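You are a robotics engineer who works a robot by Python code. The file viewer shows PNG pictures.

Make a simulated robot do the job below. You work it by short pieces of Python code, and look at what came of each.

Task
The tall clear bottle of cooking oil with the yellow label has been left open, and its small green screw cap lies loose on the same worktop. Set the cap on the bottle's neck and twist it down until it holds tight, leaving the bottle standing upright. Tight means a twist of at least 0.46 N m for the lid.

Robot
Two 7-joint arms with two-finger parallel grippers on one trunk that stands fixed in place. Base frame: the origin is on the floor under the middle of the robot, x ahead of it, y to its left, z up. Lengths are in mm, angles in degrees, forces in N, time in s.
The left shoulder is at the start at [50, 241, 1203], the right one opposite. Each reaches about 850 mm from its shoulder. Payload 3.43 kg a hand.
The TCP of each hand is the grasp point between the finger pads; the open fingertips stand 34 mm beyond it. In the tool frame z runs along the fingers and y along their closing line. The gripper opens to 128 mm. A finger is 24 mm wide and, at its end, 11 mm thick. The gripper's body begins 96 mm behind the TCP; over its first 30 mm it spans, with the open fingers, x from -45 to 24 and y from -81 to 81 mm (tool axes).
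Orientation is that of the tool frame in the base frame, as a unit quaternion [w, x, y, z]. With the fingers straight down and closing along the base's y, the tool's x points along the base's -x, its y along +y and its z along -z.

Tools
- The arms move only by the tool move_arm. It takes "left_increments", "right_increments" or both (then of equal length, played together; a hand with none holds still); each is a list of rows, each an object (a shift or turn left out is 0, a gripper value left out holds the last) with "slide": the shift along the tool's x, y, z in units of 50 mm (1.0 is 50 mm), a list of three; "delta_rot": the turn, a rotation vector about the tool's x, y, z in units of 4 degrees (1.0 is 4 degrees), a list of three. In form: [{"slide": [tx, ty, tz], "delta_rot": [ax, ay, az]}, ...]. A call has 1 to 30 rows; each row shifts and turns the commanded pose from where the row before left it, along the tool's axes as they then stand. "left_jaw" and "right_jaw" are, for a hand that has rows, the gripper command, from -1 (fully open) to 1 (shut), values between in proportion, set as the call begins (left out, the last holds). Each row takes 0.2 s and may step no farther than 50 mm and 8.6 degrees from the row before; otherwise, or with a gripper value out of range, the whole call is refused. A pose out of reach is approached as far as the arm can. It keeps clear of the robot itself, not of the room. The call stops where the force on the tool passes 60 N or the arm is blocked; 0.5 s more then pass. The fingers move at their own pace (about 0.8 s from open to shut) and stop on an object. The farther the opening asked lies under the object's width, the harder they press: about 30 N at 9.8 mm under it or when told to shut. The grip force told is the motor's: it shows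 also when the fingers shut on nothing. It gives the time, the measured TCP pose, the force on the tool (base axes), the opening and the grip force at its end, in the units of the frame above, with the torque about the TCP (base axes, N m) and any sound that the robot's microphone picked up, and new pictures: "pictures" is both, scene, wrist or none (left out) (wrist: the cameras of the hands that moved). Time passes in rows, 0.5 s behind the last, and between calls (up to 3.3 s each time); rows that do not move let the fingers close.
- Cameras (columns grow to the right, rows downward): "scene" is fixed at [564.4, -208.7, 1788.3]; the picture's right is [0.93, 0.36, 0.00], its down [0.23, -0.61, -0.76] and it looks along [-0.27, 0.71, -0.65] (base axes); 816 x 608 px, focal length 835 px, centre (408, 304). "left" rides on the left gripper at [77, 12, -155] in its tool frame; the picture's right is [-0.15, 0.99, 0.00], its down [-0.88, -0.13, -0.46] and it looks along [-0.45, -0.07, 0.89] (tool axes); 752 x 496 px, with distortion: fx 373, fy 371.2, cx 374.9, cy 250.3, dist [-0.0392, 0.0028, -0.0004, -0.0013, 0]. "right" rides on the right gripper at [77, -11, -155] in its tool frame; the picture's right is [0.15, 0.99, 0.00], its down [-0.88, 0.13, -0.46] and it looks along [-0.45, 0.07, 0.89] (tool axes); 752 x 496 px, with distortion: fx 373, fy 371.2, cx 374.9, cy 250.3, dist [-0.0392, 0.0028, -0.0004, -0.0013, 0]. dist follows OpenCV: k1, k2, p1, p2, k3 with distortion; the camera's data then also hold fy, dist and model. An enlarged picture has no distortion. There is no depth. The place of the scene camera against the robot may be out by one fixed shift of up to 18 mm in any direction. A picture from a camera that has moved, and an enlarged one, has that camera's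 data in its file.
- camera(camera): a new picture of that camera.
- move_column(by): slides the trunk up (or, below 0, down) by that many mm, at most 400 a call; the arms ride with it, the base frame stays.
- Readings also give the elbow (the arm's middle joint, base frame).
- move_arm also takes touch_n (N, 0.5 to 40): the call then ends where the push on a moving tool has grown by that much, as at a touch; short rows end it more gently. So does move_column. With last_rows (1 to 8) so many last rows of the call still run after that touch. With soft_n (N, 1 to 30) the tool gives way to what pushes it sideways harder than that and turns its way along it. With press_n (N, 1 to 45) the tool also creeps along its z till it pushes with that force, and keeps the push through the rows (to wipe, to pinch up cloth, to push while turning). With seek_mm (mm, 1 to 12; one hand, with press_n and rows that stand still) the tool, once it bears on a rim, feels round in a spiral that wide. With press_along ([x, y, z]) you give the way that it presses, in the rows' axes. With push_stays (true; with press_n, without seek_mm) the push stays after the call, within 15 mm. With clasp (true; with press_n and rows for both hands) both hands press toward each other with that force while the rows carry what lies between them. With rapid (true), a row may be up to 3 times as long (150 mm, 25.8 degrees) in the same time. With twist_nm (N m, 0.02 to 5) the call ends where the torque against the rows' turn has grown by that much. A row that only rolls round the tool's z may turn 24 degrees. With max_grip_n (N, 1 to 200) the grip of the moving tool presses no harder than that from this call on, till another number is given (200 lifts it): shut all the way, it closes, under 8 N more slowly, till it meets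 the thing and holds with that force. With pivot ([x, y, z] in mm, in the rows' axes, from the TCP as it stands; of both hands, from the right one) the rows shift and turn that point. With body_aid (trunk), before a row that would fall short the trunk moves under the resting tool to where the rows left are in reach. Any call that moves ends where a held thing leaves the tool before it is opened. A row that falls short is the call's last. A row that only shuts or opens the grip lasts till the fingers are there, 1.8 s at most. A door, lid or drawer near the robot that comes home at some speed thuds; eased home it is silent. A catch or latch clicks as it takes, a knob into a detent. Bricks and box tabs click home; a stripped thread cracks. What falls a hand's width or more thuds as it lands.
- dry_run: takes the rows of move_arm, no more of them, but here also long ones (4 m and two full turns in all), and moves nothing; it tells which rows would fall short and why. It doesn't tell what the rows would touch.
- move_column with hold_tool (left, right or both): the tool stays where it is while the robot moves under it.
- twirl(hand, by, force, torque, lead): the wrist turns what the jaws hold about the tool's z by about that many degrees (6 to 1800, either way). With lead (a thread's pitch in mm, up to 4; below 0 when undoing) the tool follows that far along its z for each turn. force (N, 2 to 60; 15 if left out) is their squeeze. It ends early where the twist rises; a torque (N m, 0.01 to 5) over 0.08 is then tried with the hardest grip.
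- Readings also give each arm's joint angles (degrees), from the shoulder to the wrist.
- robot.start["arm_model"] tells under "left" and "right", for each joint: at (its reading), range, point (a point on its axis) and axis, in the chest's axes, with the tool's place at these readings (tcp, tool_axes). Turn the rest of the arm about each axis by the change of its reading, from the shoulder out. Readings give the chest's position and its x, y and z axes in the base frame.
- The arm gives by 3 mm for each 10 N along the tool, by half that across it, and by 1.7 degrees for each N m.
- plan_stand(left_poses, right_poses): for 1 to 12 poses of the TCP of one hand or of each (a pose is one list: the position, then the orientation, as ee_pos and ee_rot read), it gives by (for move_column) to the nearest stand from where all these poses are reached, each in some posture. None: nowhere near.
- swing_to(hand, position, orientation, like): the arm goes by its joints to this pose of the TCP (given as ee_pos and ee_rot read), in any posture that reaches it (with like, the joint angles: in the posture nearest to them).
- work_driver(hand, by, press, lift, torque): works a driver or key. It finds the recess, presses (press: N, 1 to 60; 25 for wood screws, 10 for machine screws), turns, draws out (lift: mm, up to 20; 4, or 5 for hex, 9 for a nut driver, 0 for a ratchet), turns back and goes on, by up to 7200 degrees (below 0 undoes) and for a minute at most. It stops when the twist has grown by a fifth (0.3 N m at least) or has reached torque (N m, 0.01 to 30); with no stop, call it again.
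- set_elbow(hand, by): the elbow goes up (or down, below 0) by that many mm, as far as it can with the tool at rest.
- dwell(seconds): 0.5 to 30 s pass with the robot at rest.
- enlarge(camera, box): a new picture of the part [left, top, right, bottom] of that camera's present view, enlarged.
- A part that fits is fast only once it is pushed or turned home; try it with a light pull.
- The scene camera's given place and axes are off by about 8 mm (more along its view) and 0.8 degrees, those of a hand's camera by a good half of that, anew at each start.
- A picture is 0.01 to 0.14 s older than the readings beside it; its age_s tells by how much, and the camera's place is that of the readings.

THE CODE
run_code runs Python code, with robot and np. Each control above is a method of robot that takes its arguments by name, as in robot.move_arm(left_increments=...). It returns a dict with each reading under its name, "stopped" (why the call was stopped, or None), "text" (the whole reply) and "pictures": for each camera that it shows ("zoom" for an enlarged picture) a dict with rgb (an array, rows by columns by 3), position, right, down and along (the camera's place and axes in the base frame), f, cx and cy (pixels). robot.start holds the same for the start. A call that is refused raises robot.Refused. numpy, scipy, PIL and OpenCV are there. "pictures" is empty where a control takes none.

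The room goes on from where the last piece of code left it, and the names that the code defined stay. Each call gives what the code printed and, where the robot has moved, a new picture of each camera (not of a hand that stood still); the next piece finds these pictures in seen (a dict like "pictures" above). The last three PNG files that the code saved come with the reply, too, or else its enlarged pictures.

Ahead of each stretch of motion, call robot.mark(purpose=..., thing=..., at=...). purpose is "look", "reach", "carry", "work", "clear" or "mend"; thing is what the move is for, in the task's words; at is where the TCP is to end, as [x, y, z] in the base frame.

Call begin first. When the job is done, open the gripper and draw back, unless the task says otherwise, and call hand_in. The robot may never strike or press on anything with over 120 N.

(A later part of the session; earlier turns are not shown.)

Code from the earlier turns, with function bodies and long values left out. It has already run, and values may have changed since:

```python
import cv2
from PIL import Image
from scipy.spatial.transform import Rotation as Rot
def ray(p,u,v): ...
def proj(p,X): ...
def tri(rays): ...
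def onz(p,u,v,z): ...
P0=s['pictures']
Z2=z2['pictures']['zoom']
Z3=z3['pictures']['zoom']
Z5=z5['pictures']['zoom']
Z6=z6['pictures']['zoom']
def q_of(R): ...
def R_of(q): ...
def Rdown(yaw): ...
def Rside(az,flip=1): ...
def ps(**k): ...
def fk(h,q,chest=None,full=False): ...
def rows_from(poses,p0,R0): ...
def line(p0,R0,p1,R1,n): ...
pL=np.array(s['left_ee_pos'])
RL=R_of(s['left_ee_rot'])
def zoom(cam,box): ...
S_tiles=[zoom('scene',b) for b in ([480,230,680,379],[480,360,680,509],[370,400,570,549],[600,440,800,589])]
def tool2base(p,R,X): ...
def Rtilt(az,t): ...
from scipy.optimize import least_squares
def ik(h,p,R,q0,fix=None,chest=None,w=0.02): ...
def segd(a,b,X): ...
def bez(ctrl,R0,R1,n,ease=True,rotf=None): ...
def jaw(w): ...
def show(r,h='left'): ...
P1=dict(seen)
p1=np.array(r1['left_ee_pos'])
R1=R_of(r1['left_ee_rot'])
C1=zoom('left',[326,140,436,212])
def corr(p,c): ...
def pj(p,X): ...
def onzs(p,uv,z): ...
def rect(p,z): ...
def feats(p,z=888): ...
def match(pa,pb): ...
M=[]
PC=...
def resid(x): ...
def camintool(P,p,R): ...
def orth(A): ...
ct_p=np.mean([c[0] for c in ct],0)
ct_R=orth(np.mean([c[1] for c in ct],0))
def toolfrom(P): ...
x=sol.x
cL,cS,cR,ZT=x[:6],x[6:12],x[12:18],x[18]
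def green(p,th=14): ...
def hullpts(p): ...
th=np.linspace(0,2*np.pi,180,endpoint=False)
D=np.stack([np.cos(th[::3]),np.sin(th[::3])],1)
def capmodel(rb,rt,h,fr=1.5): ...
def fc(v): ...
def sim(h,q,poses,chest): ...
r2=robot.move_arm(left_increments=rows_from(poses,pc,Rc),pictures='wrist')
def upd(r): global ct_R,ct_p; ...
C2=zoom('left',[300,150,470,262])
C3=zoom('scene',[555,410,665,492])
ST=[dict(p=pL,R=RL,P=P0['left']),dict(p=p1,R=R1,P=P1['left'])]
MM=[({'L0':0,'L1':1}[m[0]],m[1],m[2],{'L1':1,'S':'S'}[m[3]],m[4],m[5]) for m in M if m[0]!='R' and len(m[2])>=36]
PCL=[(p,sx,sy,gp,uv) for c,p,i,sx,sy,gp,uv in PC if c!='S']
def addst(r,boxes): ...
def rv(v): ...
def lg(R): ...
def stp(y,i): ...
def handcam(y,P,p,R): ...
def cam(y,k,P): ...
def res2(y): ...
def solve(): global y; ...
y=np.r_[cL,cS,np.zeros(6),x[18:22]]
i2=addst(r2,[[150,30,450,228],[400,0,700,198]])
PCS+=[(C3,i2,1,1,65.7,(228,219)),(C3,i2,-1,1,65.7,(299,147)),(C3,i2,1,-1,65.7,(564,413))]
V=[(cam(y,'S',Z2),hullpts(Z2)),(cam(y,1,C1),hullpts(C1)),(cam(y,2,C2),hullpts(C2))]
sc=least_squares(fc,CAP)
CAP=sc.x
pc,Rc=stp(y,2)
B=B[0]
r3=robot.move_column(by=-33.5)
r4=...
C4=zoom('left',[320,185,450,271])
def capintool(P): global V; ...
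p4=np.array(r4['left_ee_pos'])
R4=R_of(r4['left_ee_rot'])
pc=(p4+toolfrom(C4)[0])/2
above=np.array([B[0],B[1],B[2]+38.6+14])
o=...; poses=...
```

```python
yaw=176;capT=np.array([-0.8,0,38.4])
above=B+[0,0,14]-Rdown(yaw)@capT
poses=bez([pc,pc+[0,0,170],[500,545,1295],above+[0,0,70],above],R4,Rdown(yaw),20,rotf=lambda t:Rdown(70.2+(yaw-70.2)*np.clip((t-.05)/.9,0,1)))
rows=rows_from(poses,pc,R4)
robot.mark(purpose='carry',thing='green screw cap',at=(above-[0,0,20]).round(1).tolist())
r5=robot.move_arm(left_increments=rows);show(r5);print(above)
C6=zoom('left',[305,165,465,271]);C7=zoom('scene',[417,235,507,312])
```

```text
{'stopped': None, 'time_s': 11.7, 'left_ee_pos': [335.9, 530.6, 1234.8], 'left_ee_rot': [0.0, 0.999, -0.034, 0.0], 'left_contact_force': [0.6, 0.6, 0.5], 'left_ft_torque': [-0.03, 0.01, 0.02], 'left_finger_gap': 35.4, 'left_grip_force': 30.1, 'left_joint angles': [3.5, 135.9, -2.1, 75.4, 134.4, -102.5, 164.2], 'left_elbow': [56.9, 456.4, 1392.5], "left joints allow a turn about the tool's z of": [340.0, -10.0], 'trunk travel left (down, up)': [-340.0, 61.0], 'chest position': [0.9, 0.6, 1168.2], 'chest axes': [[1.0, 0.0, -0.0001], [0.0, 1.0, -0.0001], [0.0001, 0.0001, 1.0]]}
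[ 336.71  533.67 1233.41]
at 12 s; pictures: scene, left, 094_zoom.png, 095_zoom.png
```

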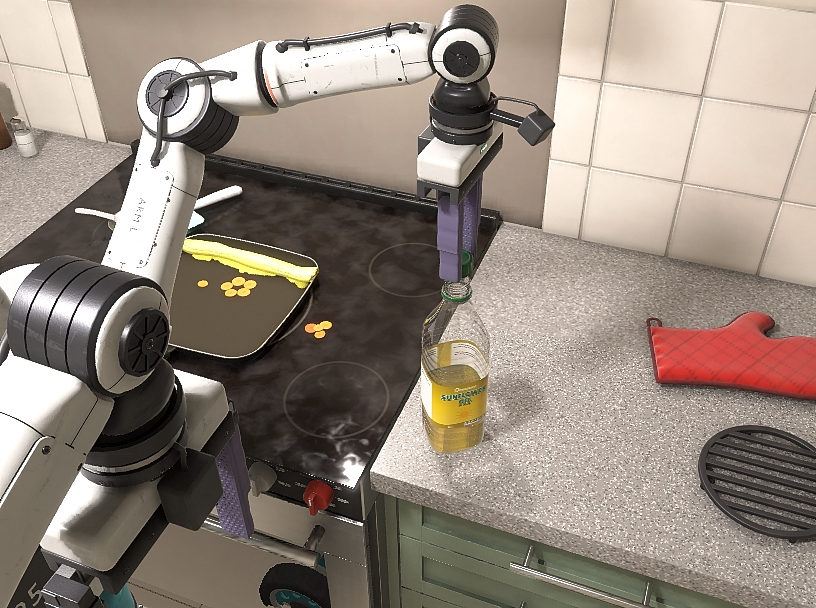

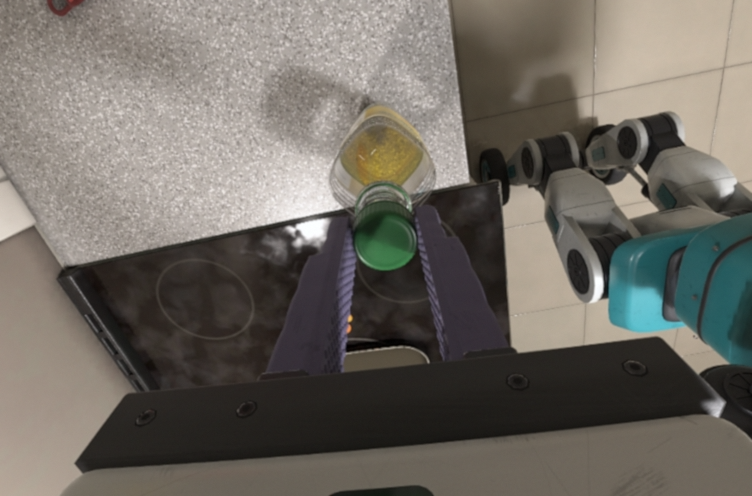

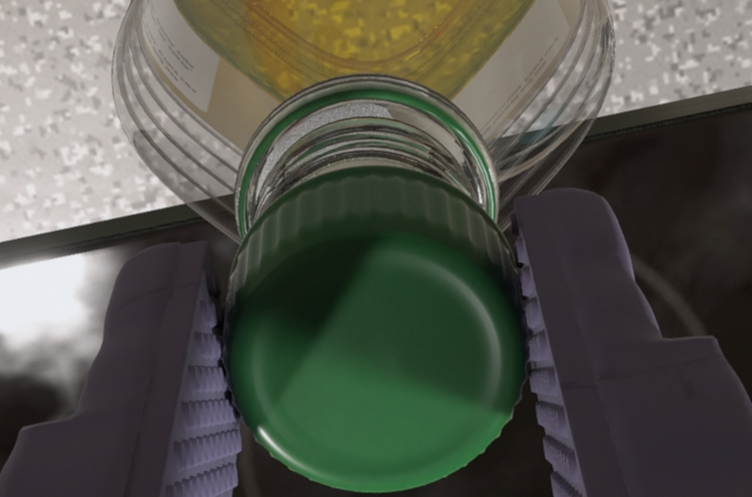

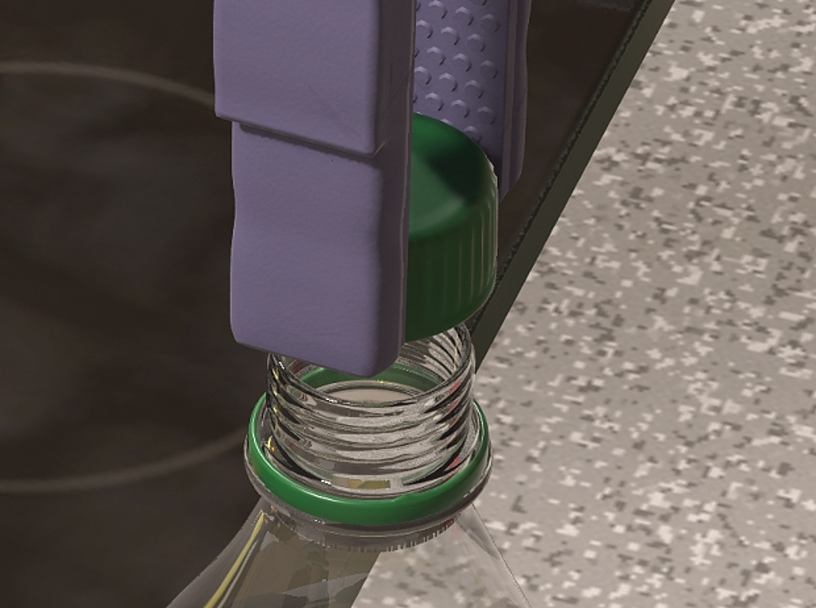

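```python
i3=addst(r5,[[60,20,330,198],[250,0,460,138]])
so=solve()
pc,Rc=stp(y,i3);print('tool',pc,Rc[:,2]*57.3,toolfrom(C6)[0])
# flange outline points
FL=[(i3,C6,[(234,200),(241,163),(265,122),(300,92),(360,74),(420,84),(462,112),(490,155),(498,200)]),
    ('S',Z6,[(216,368),(222,405),(598,372),(593,405)]),
    (0,Z3,[(442,345),(451,303),(480,268),(520,248),(548,245),(450,383)])]
def circd(q,c,r,uv):
    t=np.linspace(0,2*np.pi,1440);U=pj(q,c+np.stack([r*np.cos(t),r*np.sin(t),0*t],1));cc=U.mean(0);out=[]
    for u in np.array(uv,float):
        k=np.argmin(np.linalg.norm(U[:-1]-u,axis=1));tt=U[k+1]-U[k];n=np.array([tt[1],-tt[0]]);n/=np.linalg.norm(n);n*=np.sign(n@(U[k]-cc));out.append(n@(u-U[k]))
    return np.array(out)*((c-q['position'])@q['along'])/q['f']
sf=least_squares(lambda v:np.concatenate([circd(cam(y,k,P),v[:3],v[3],uv) for k,P,uv in FL]),[336,533.7,1162,18.8],diff_step=1e-4);print('flange',sf.x,sf.fun)
B=tri([ray(cam(y,'S',Z6),414,204),ray(cam(y,0,Z3),577,350)]);print(B);B=B[0]
CB=[(i3,C6,[(370,166),(300,186),(255,226),(440,178),(485,213)]),('S',C7,[(407,342),(440,334),(470,315),(490,291),(497,262)])]
sb=least_squares(lambda v:np.concatenate([circd(cam(y,k,P),v[:3],17.94,uv) for k,P,uv in CB]),pc+Rc@capT,diff_step=1e-4);print('cap bottom',sb.x,sb.fun,'model',pc+Rc@capT,'in tool',Rc.T@(sb.x-pc))
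def draw(P,q,circs):
    im=P['rgb'].copy()
    for c,r,col in circs:
        for u in pj(q,c+np.stack([r*np.cos(th),r*np.sin(th),0*th],1))[::2]: cv2.circle(im,(int(round(u[0])),int(round(u[1]))),1,col,-1)
    return im
cs=[(sf.x[:3],sf.x[3],(255,0,0)),(B,14.7,(0,255,255)),(sb.x,17.94,(255,255,0)),(sb.x+[0,0,16.7],17.6,(255,0,255))]
Image.fromarray(draw(C6,cam(y,i3,C6),cs)).save('a.png');Image.fromarray(draw(C7,cam(y,'S',C7),cs)).save('b.png')
BOT0=zoom('scene',[385,350,530,458])
```

```text
2144 927 214 1256 1101 
 [ -3.24  -3.58  -8.8    0.1   -0.52   0.07   6.16  -3.37 -11.58   0.47  -0.66   0.45  -0.98  -0.06   0.04   0.     0.06   0.08 909.56  11.89  34.05
   0.93]
pads [-0.11  0.33  0.47 -1.07 -0.47  0.26 -0.54  0.18 -1.13  0.18 -0.61 -0.23  0.92 -0.45  0.51  0.21 -0.42 -0.01 -0.25 -0.54 -0.21 -1.35 -0.53  0.4
 -0.72 -2.24 -0.49  0.31]
tool [ 335.99  531.86 1234.47] [ -0.02   0.02 -57.3 ] [ 334.43  533.08 1234.72]
flange [ 335.27  532.57 1161.08   18.9 ] [ 0.02 -0.16 -0.27 -0.09  0.07  0.15  0.15  0.13  0.14 -0.28 -0.03  0.31  0.34 -0.62  0.3   0.44  0.15 -0.1  -0.51]
(array([ 335.31,  533.83, 1181.17]), [0.1, 0.1])
cap bottom [ 335.75  531.74 1197.54] [-0.3  -0.33 -0.25 -0.03 -0.19  0.2   0.3   0.01  0.09  0.64] model [ 335.18  531.93 1196.07] in tool [-0.21  0.15 36.94]
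at 12 s; pictures: a.png, b.png
```

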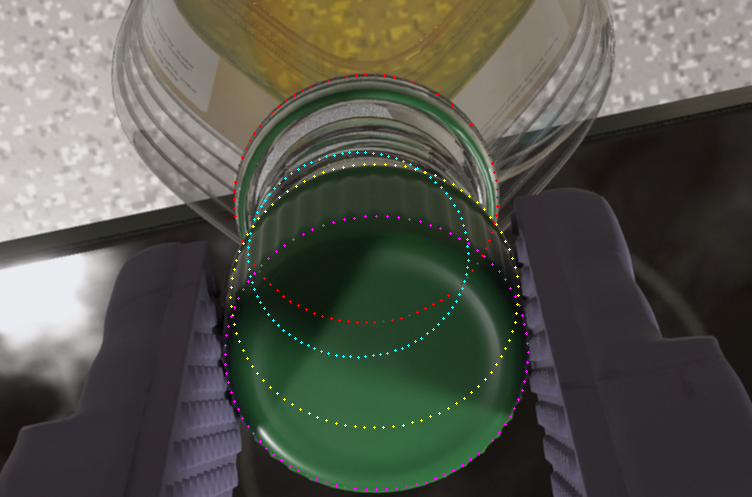

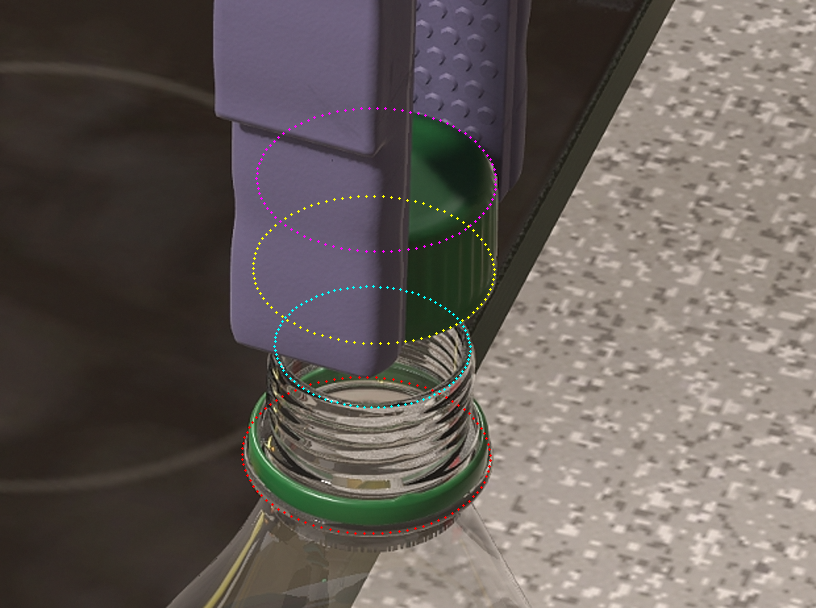

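```python
d0=Rc.T@np.array([-0.3,0.8,-7.0])
rows=[{'slide':(d0/50).tolist()},{'slide':[0,0,4/50]},{'slide':[0,0,3/50]}]+[{'slide':[0,0,1.6/50]}]*11
robot.mark(purpose='carry',thing='green screw cap',at=[335.7,532.7,1210])
r6=robot.move_arm(left_increments=rows,touch_n=3);show(r6)
C8=zoom('left',[305,165,465,271]);C9=zoom('scene',[417,235,507,312])
```

```text
{'stopped': "stopped in row 5 (left hand): the force on the tool changed by as much as was asked; the commanded pose now lies on the row's line, as far along as the tool got", 'time_s': 13.2, 'left_ee_pos': [335.9, 532.9, 1220.0], 'left_ee_rot': [0.0, 0.999, -0.034, 0.0], 'left_contact_force': [-0.1, 0.3, -0.3], 'left_ft_torque': [0.01, 0.03, 0.01], 'left_finger_gap': 35.4, 'left_grip_force': 30.4, 'left_joint angles': [4.7, 134.5, -3.3, 77.9, 133.4, -100.7, 165.0], 'left_elbow': [52.4, 463.7, 1384.8], "left joints allow a turn about the tool's z of": [340.0, -10.0], 'trunk travel left (down, up)': [-340.0, 61.0], 'chest position': [0.9, 0.5, 1168.2], 'chest axes': [[1.0, 0.0, 0.0], [0.0, 1.0, 0.0001], [0.0, -0.0001, 1.0]], 'stopped in row 5 (left hand)': "the force on the tool changed by as much as was asked; the commanded pose now lies on the row's line, as far along as the tool got"}
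at 13 s; pictures: scene, left, 101_zoom.png, 102_zoom.png
```

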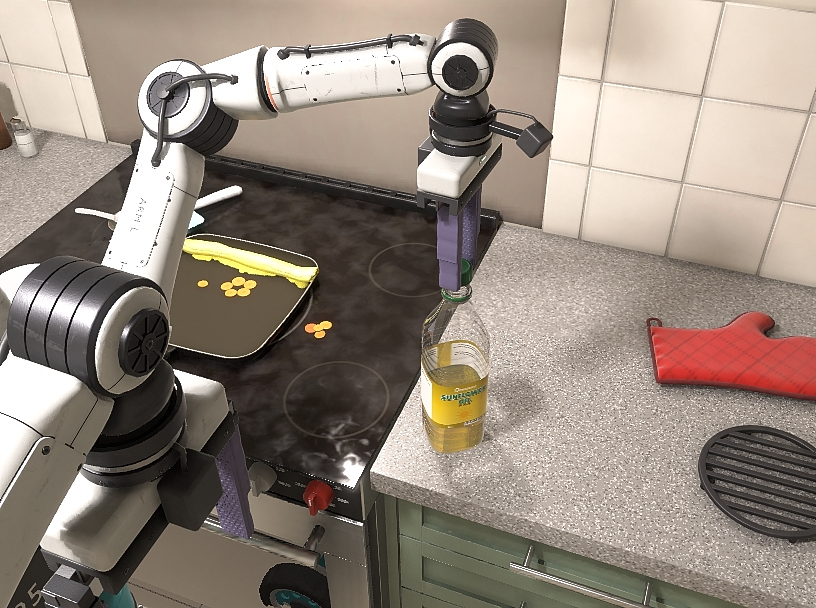

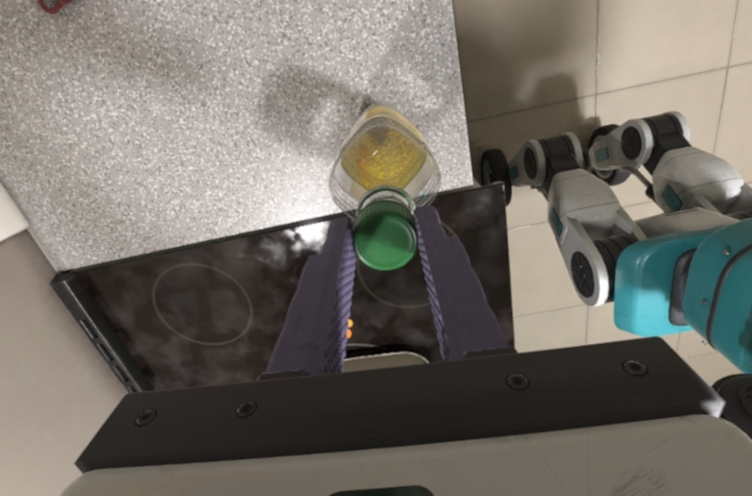

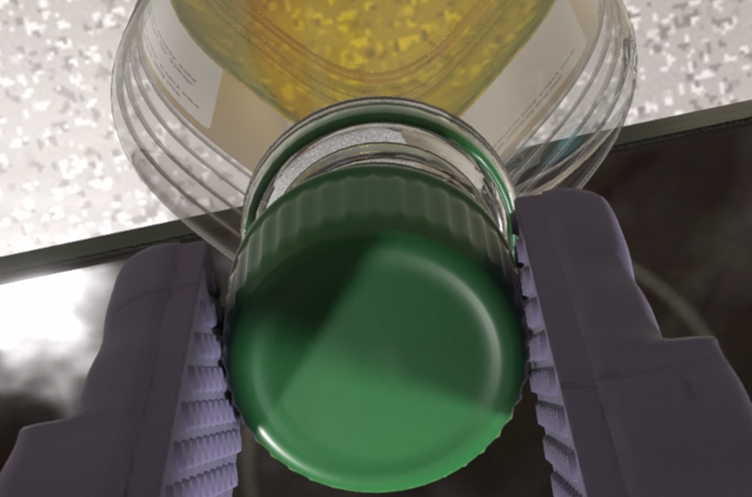

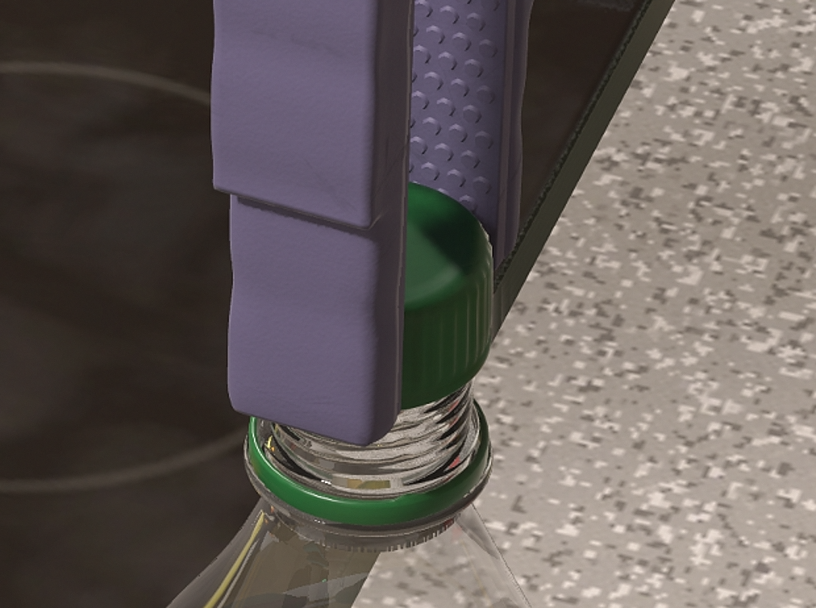

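```python
i4=addst(r6,[[60,20,330,198],[250,0,460,138]])
so=solve()
pc,Rc=stp(y,i4);print('tool',pc,Rc[:,2]*57.3,'prev',stp(y,i3)[0])
C10=zoom('left',[345,180,425,233]);C11=zoom('scene',[430,268,486,310])
FL2=FL+[(i4,C8,[(378,97),(240,225),(262,160),(310,116),(450,115),(495,158),(513,195)])]
sf=least_squares(lambda v:np.concatenate([circd(cam(y,k,P),v[:3],v[3],uv) for k,P,uv in FL2]),[336,533.7,1162,18.8],diff_step=1e-4);print('flange',sf.x,sf.fun)
capT=np.array([-0.5,0.05,37.8]);cb=pc+Rc@capT;print(cb)
cs=[(sf.x[:3],sf.x[3],(255,0,0)),(np.r_[sf.x[:2],1181],14.7,(0,255,255)),(cb,18.1,(255,255,0))]
Image.fromarray(draw(C10,cam(y,i4,C10),cs)).save('a.png');Image.fromarray(draw(C11,cam(y,'S',C11),cs)).save('b.png');Image.fromarray(draw(Z6,cam(y,'S',Z6),cs[:2])).save('c.png')
```

```text
2022 877 210 1202 1075 
 [ -3.19  -3.62  -8.68   0.09  -0.53   0.09   5.97  -3.36 -11.02   0.47  -0.65   0.46  -1.14  -0.43   0.18   0.01   0.06   0.07 909.64  11.89  34.06
   0.9 ]
pads [-0.12  0.38  0.49 -1.04 -0.45  0.16 -0.49  0.08 -1.08  0.19 -0.69 -0.28  0.88 -0.54  0.47  0.12 -0.4   0.01 -0.26 -0.51 -0.25 -1.39 -0.53  0.42
 -0.73 -2.22 -0.54  0.26]
tool [ 335.31  533.78 1219.94] [ -0.02   0.02 -57.3 ] prev [ 336.01  531.93 1234.46]
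flange [ 335.26  532.66 1160.94   18.87] [ 0.03 -0.15 -0.27 -0.09  0.08  0.16  0.17  0.16  0.18 -0.24 -0.02  0.32  0.32 -0.62  0.28  0.42  0.14 -0.09 -0.5   0.13  0.01 -0.1  -0.05  0.08
 -0.17 -0.05]
[ 334.79  533.77 1182.14]
at 13 s; pictures: a.png, b.png, c.png
```

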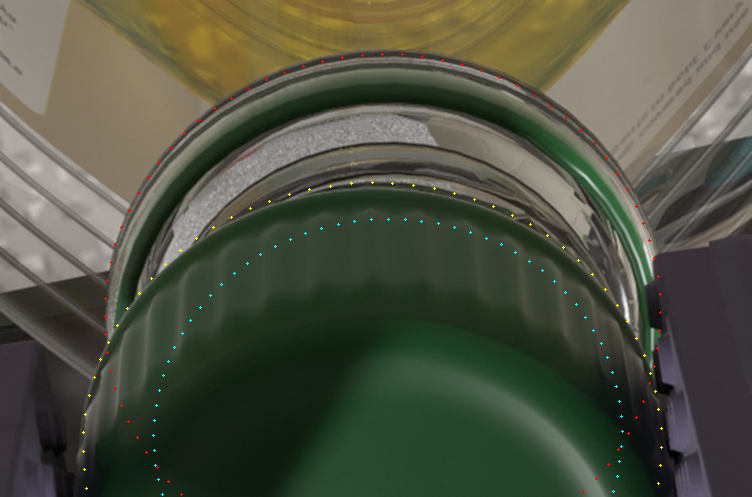

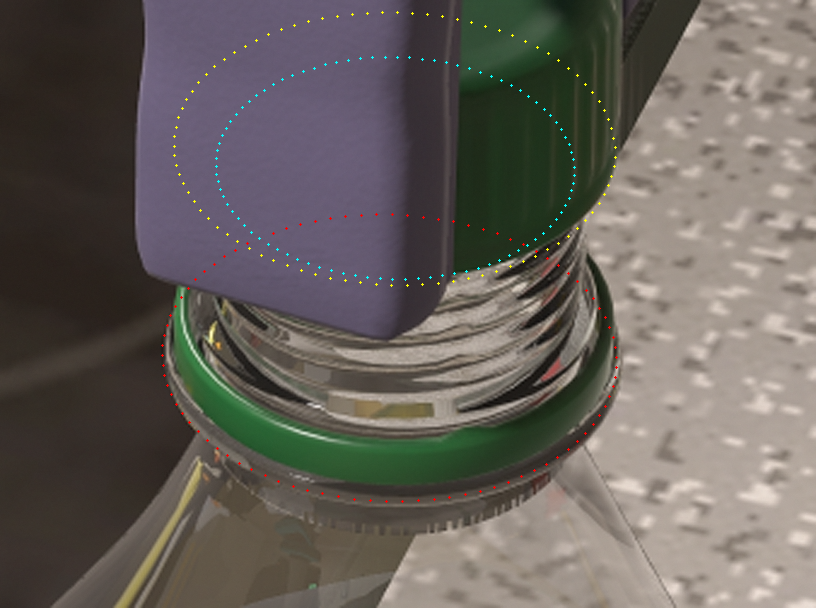

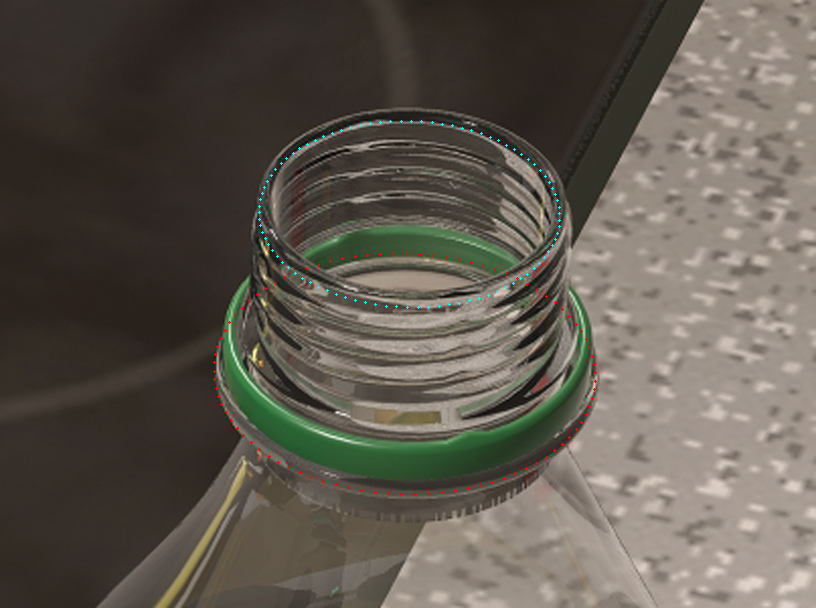

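```python
d0=Rc.T@np.array([0.6,-0.95,0.0])
rows=[{'slide':(d0/50).tolist()},{'slide':[0,0,0.6/50]}]+[{'slide':[0,0,1.4/50]}]*11
r7=robot.move_arm(left_increments=rows,touch_n=4);show(r7)
C12=zoom('left',[305,165,465,271]);C13=zoom('scene',[417,235,507,312])
```

```text
{'stopped': "stopped in row 13 (left hand): the force on the tool changed by as much as was asked; the commanded pose now lies on the row's line, as far along as the tool got", 'time_s': 16.2, 'left_ee_pos': [337.4, 531.6, 1207.7], 'left_ee_rot': [-0.001, 0.999, -0.034, 0.0], 'left_contact_force': [0.6, -0.1, 0.7], 'left_ft_torque': [0.03, 0.03, 0.0], 'left_finger_gap': 35.4, 'left_grip_force': 29.1, 'left_joint angles': [5.4, 133.8, -4.1, 80.3, 132.8, -99.2, 166.1], 'left_elbow': [48.6, 467.4, 1386.1], "left joints allow a turn about the tool's z of": [350.0, -10.0], 'trunk travel left (down, up)': [-340.0, 61.0], 'chest position': [0.9, 0.4, 1168.1], 'chest axes': [[1.0, 0.0, 0.0], [0.0, 1.0, 0.0001], [0.0, -0.0001, 1.0]], 'stopped in row 13 (left hand)': "the force on the tool changed by as much as was asked; the commanded pose now lies on the row's line, as far along as the tool got"}
at 16 s; pictures: scene, left, 109_zoom.png, 110_zoom.png
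```

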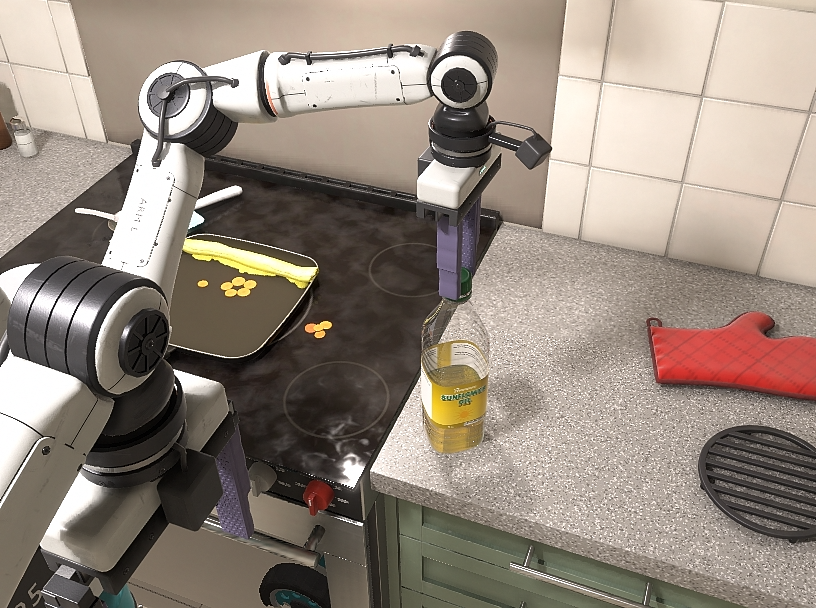

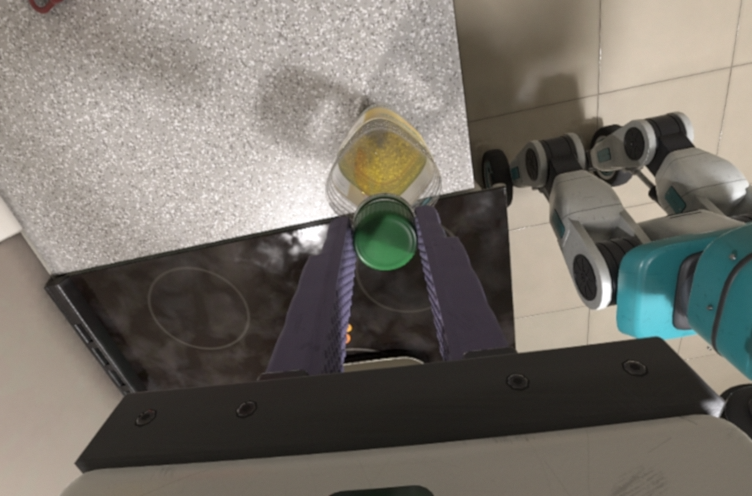

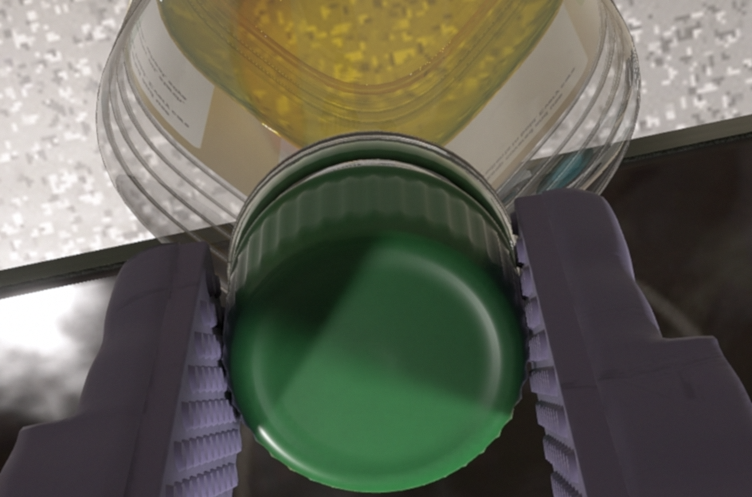

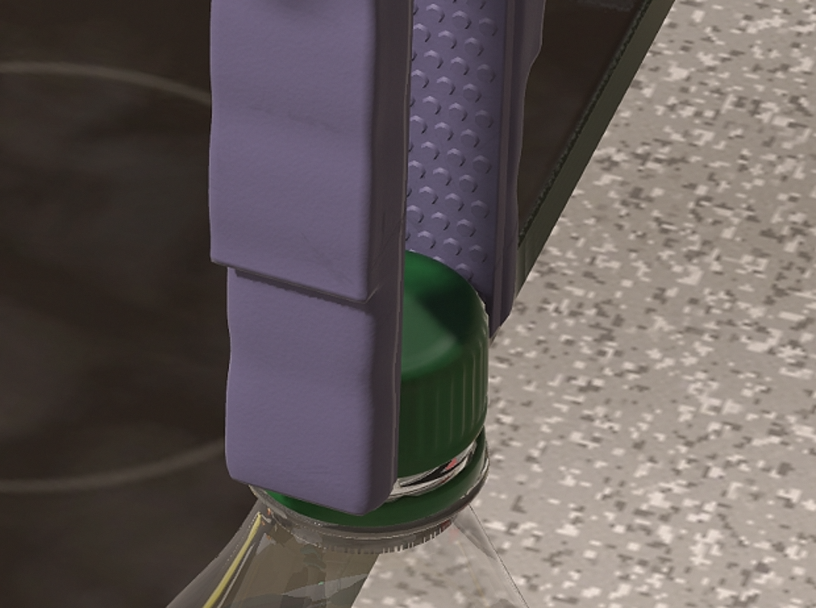

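```python
robot.mark(purpose='work',thing='green screw cap',at=[336,532.5,1204])
def turn(deg,step,press,tw,lead=2,**k):
    n=int(round(deg/step));rows=[{}]*lead+[{'delta_rot':[0,0,deg/n/4]}]*n
    return robot.move_arm(left_increments=rows,press_n=press,twist_nm=tw,pivot=[-0.5,0,30],**k)
try: r8=turn(120,12,12,0.13)
except robot.Refused as e:
    print(e);r8=turn(119,8.5,12,0.13)
show(r8)
BOT1=zoom('scene',[385,350,530,458]);C14=zoom('scene',[417,245,507,322])
Image.fromarray(np.hstack([BOT0['rgb'][:,150:650],BOT1['rgb'][:,150:650]])).save('a.png');Image.fromarray(C14['rgb']).save('b.png')
```

```text
{'stopped': None, 'time_s': 19.1, 'left_ee_pos': [334.8, 530.0, 1206.0], 'left_ee_rot': [0.003, -0.472, 0.881, 0.002], 'left_contact_force': [0.7, 1.4, 10.2], 'left_ft_torque': [0.0, 0.01, 0.0], 'left_finger_gap': 35.4, 'left_grip_force': 30.2, 'left_joint angles': [3.4, 119.0, 15.6, 81.0, 117.3, -111.3, 55.8], 'left_elbow': [59.3, 510.4, 1325.0], "left joints allow a turn about the tool's z of": [230.0, -130.0], 'trunk travel left (down, up)': [-340.0, 61.0], 'chest position': [-0.4, -0.8, 1168.5], 'chest axes': [[1.0, 0.0, 0.0005], [0.0, 1.0, 0.0007], [-0.0005, -0.0007, 1.0]]}
at 19 s; pictures: scene, left, a.png, b.png
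```

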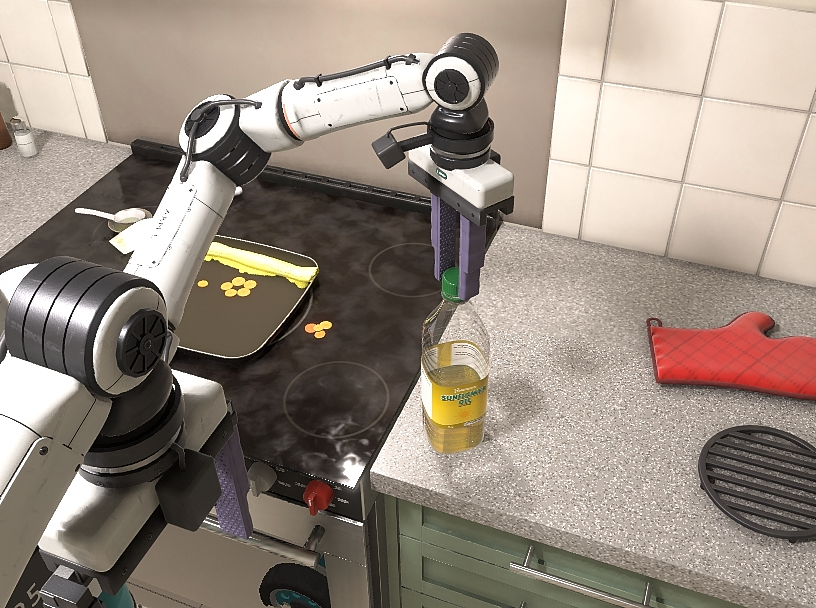

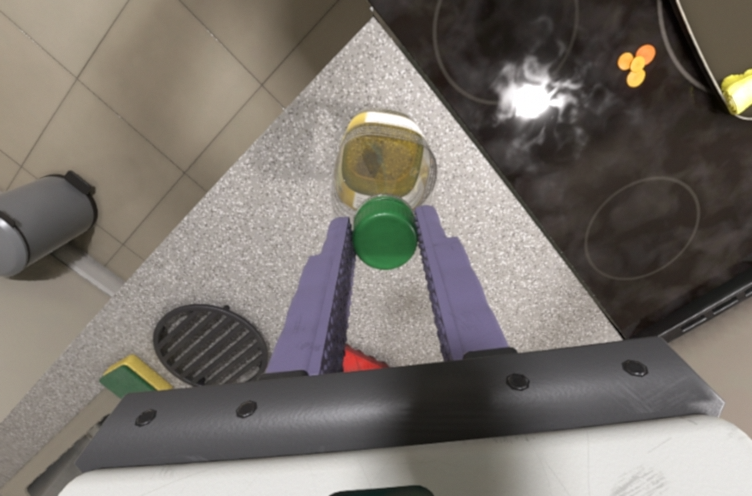

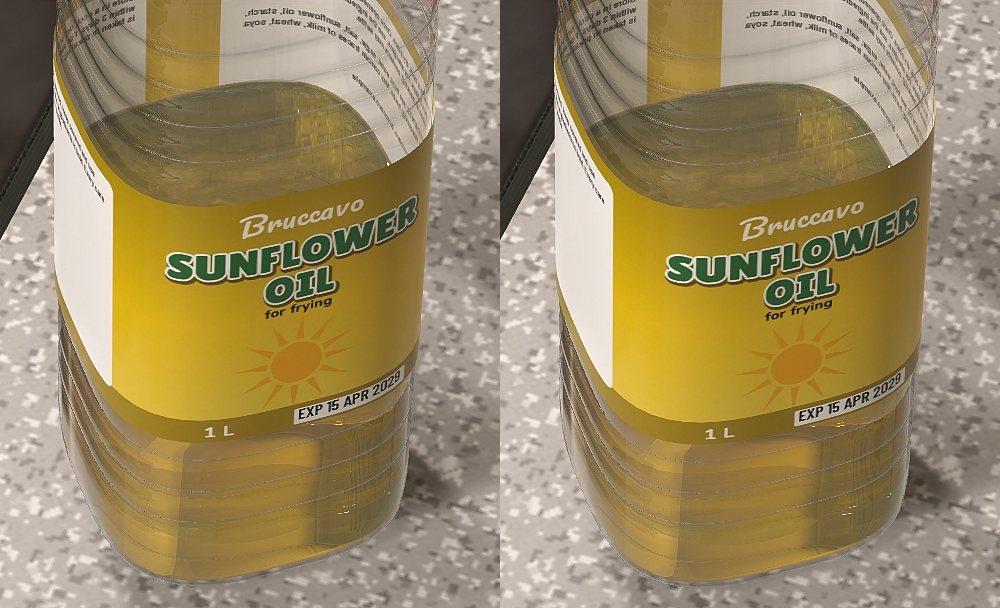

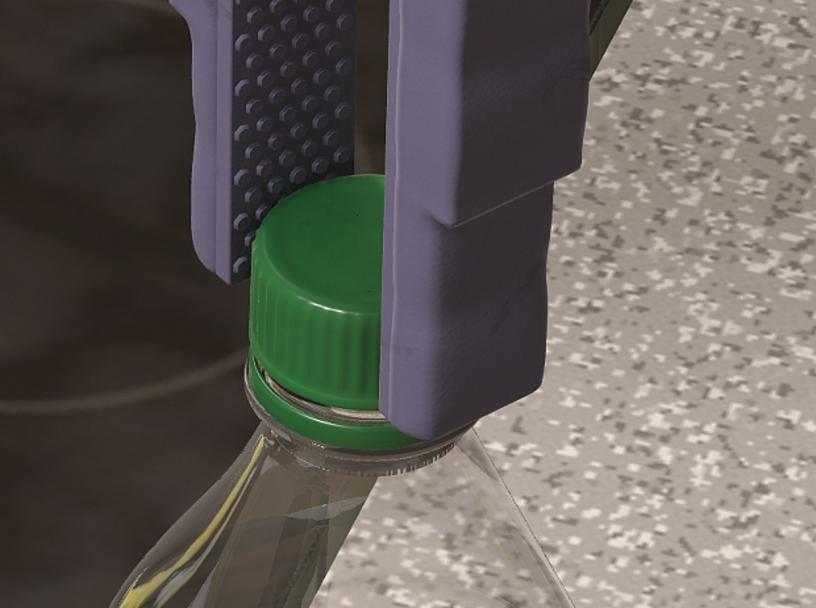

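```python
print(robot.dry_run(left_increments=[{'delta_rot':[0,0,2.5]}]*22)['text'])
r9=turn(220,10,12,0.13,lead=0);show(r9)
BOT1=zoom('scene',[385,350,530,458]);C15=zoom('scene',[417,245,507,322])
Image.fromarray(np.hstack([BOT0['rgb'][:,150:650],BOT1['rgb'][:,150:650]])).save('a.png');Image.fromarray(C15['rgb']).save('b.png')
```

```text
every row is in reach
{'stopped': 'stopped in row 20 (left hand): the torque grew by the amount asked; the commanded pose is now the measured one', 'time_s': 24.4, 'left_ee_pos': [335.5, 531.6, 1205.5], 'left_ee_rot': [-0.001, 0.905, 0.426, -0.002], 'left_contact_force': [1.1, 0.6, 4.5], 'left_ft_torque': [0.02, 0.03, -0.08], 'left_finger_gap': 35.4, 'left_grip_force': 29.8, 'left_joint angles': [-0.9, 114.0, 25.6, 80.7, 112.2, -116.3, -128.1], 'left_elbow': [72.0, 519.9, 1302.1], "left joints allow a turn about the tool's z of": [40.0, -320.0], 'trunk travel left (down, up)': [-340.0, 61.0], 'chest position': [-0.0, -0.5, 1168.3], 'chest axes': [[1.0, 0.0, 0.0002], [0.0, 1.0, 0.0004], [-0.0002, -0.0004, 1.0]], 'stopped in row 20 (left hand)': 'the torque grew by the amount asked; the commanded pose is now the measured one'}
at 24 s; pictures: scene, left, a.png, b.png
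```

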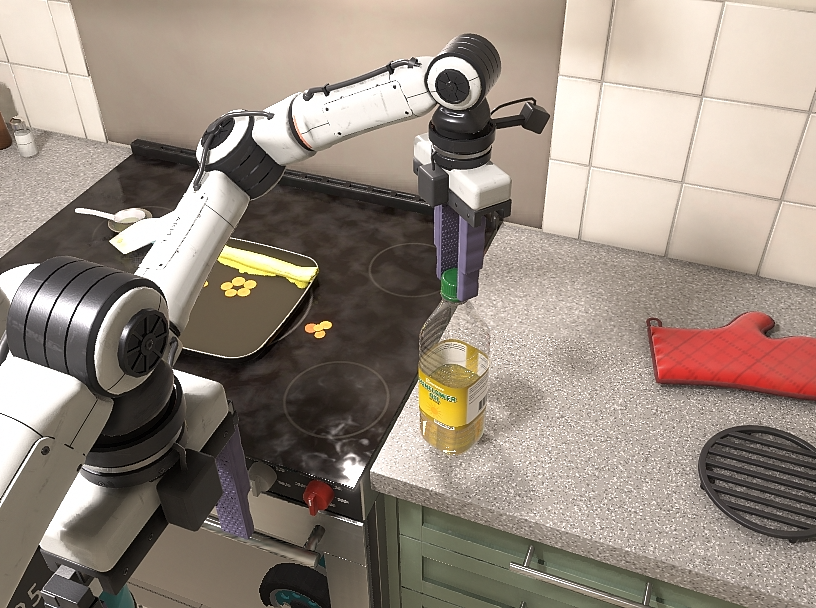

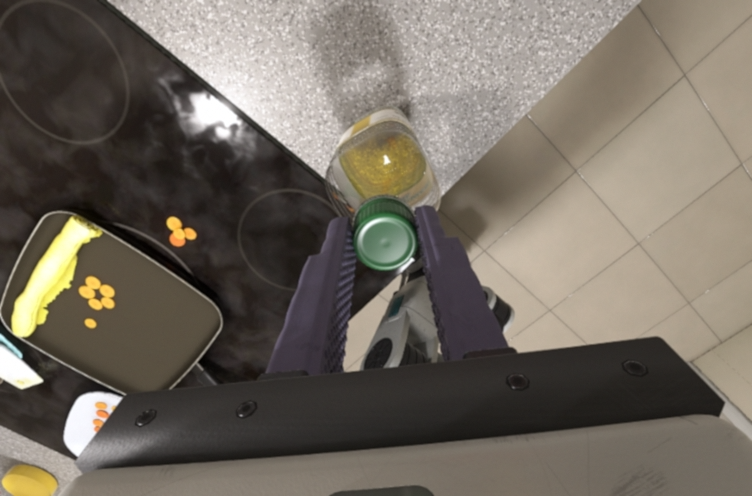

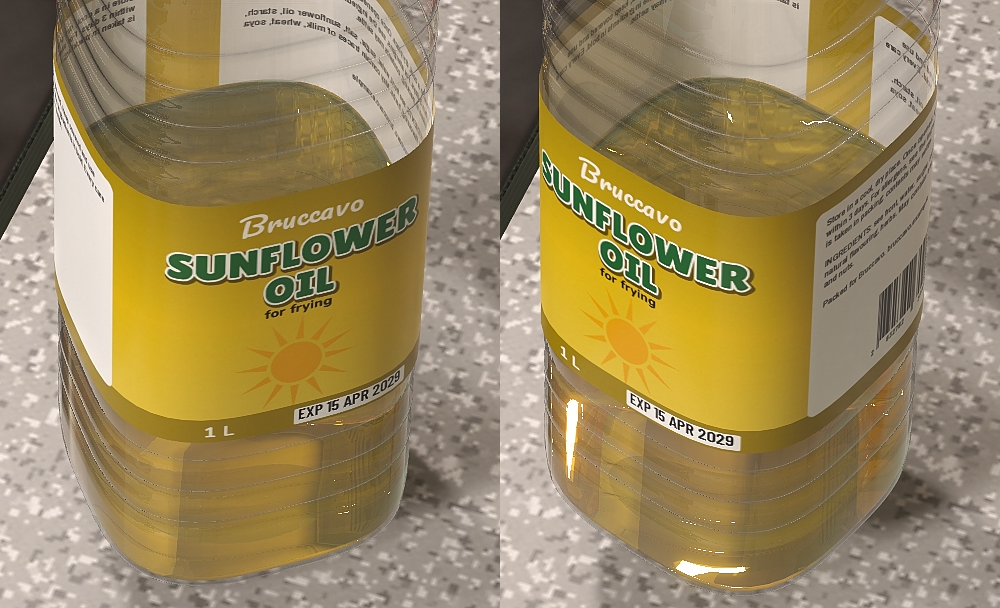

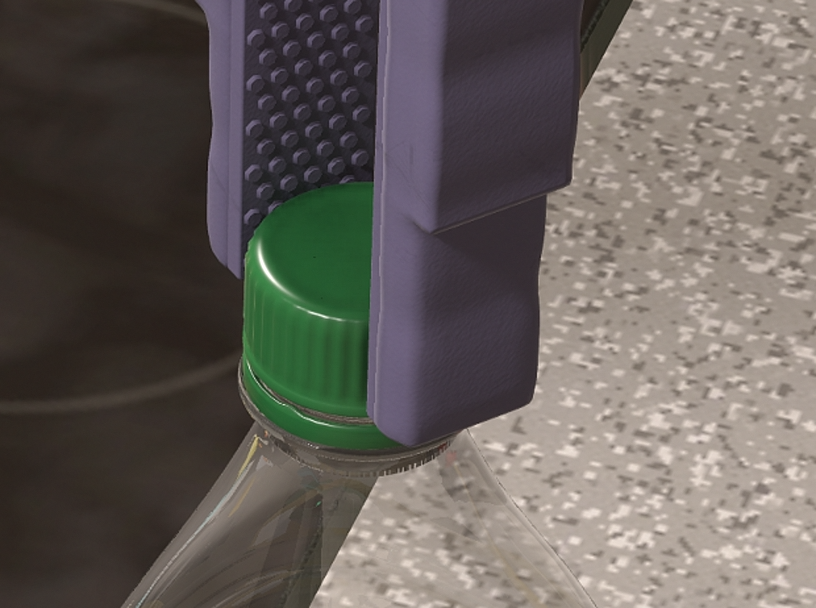

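```python
sun0,e=tri([ray(cam(y,'S',BOT0),448,361),ray(corr(Z5,cR),454,299)]);AX=sf.x[:2].copy()
print(sun0,e,np.linalg.norm(sun0[:2]-AX),np.degrees(np.arctan2(*(sun0[:2]-AX)[::-1])))
for z in (sun0[2]-2,sun0[2],sun0[2]+2):
  for P,uv in ((BOT0,(448,361)),(BOT1,(277,346))):
    a=onz(cam(y,'S',P),*uv,z)[:2]-AX;print(round(z),np.linalg.norm(a).round(1),np.degrees(np.arctan2(a[1],a[0])).round(1))
print({k:v for k,v in r9.items() if k.startswith('right')})
pR=np.array(r9['right_ee_pos']);RR=R_of(r9['right_ee_rot']);ch=r9['chest position']
def Rsd(az,pitch): return Rside(az)@Rot.from_euler('y',-pitch,degrees=True).as_matrix()
for az,pitch,tg in ((90,20,[335,360,1065]),(90,30,[335,350,1065]),(80,25,[335,360,1065]),(90,25,[335,375,1065]),(90,35,[335,340,1065])):
    Rt=Rsd(az,pitch);tg=np.array(tg,float)
    poses=bez([pR,tg-220*Rt[:,2],tg],RR,Rt,20)
    o=sim('right',r9['right_joint angles'],poses,ch)
    print(az,pitch,Rt[:,2],o[-1][0].round(0),round(o[-1][1],1),o[-1][2][3].round(0),robot.dry_run(right_increments=rows_from(poses,pR,RR))['text'])
```

```text
[361.31 500.99 988.2 ] [0.0, 0.0] 41.00159303546983 -50.56201644314296
986 39.3 -49.5
986 41.6 -108.5
988 40.9 -50.5
988 43.0 -107.0
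990 42.6 -51.5
990 44.5 -105.6
{'right_ee_pos': [304.0, 23.5, 1283.2], 'right_ee_rot': [0.0, 0.001, 1.0, 0.001], 'right_contact_force': [0.0, 0.2, -1.0], 'right_ft_torque': [0.0, 0.02, -0.01], 'right_finger_gap': 127.8, 'right_grip_force': 0.0, 'right_joint angles': [131.5, 3.4, -72.0, 75.2, -50.9, 115.3, -92.1], 'right_elbow': [279.6, -241.2, 1380.7]}
90 20 [ 0.    0.94 -0.34] [ 113.  -17. -114.   85.  -55.   -7.   -7.] 0.0 [ 322. -134. 1273.] every row is in reach
90 30 [ 0.    0.87 -0.5 ] [ 114.  -16. -109.   84.  -65.    9.    3.] 0.0 [ 320. -138. 1282.] every row is in reach
80 25 [ 0.16  0.89 -0.42] [  96.  -14.  -95.   89. -131.   28.   54.] 0.0 [ 344. -146. 1197.] right hand would fall short: row 17 (row 17: the arm would meet the robot's body; short by 4.0 mm and 1.0 degrees; the last pose is in reach with the trunk moved by -50.0 mm; with body_aid the robot looks for a place from which the rows are in reach)
90 25 [ 0.    0.91 -0.42] [ 112.  -20. -111.   80.  -61.    3.   -1.] 0.0 [ 317. -120. 1270.] right hand would fall short: row 20 (row 20: the arm would meet the robot's body; short by 13.0 mm and 3.0 degrees; another posture of the arm reaches the last pose; with body_aid the robot looks for a place from which the rows are in reach)
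90 35 [ 0.    0.82 -0.57] [ 114.  -15. -106.   83.  -65.   17.    3.] 0.0 [ 321. -142. 1283.] every row is in reach
at 24 s; pictures: scene
```

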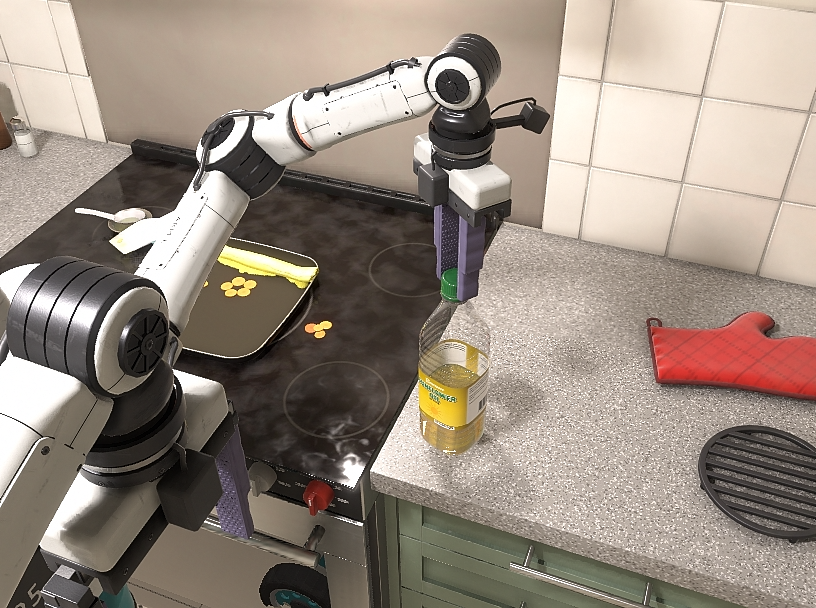

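```python
p9=np.array([335.3,531.8,1205.5]);R9=R_of(r9['left_ee_rot'])
def yawof(R): return np.degrees(np.arctan2(-R[1,0],-R[0,0]))
yaw9=yawof(R9);print(yaw9)
Rt=Rsd(90,25);meet=np.array([335,362,1225.]);tgR=np.array([335,350,1045.]);preR=tgR-45*Rt[:,2]
def plan(pl,Rl,n=22):
    PLp=bez([pl,pl+[0,-10,18],meet+[0,40,2],meet],Rl,Rdown(yaw9+15.5),n)
    PRp=bez([pR,tgR-230*Rt[:,2],preR],RR,Rt,n)
    return rows_from(PLp,pl,Rl),rows_from(PRp,pR,RR),PLp,PRp
a,b,PLp,PRp=plan(p9+[0,0,8],R9)
print(max(np.linalg.norm(r['delta_rot'])*4 for r in b))
d=robot.dry_run(left_increments=a+[{}]*2+[{'delta_rot':[0,0,3]}]*5,right_increments=b+[{'slide':[0,0,.45]}]*2+[{}]*5)['text'];print(d)
o=sim('left',r9['left_joint angles'],PLp,ch);print(o[-1][:2])
if d.startswith('every'):
    robot.mark(purpose='carry',thing='bottle of cooking oil',at=meet.tolist())
    r10=robot.move_arm(left_increments=[{'slide':[0,0,-v/50]} for v in (2,3,3)]+[{},{}]);show(r10)
    BOT2=zoom('scene',[360,250,560,465]);C16=zoom('scene',[417,240,507,317])
```

```text
-129.5852792053748
6.049089895457289
every row is in reach
(array([  -0.38,  129.95,   27.6 ,   99.13,  135.28, -104.06,  -88.73]), np.float64(3.6817001657662035e-05))
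{'stopped': None, 'time_s': 25.5, 'left_ee_pos': [337.5, 531.9, 1210.5], 'left_ee_rot': [0.0, 0.904, 0.427, -0.001], 'left_contact_force': [-0.1, -0.3, -4.6], 'left_mean force': [0.07, 0.33, -4.01], 'left_ft_torque': [0.01, 0.0, -0.04], 'left_finger_gap': 35.4, 'left_grip_force': 29.8, 'left_joint angles': [1.4, 118.3, 19.1, 79.5, 116.4, -113.3, -130.0], 'left_elbow': [65.2, 511.1, 1321.1], "left joints allow a turn about the tool's z of": [40.0, -320.0], 'trunk travel left (down, up)': [-340.0, 61.0], 'chest position': [1.6, -0.1, 1167.8], 'chest axes': [[1.0, 0.0, -0.0003], [0.0, 1.0, -0.0006], [0.0003, 0.0006, 1.0]]}
at 26 s; pictures: scene, left, 129_zoom.png, 130_zoom.png
```

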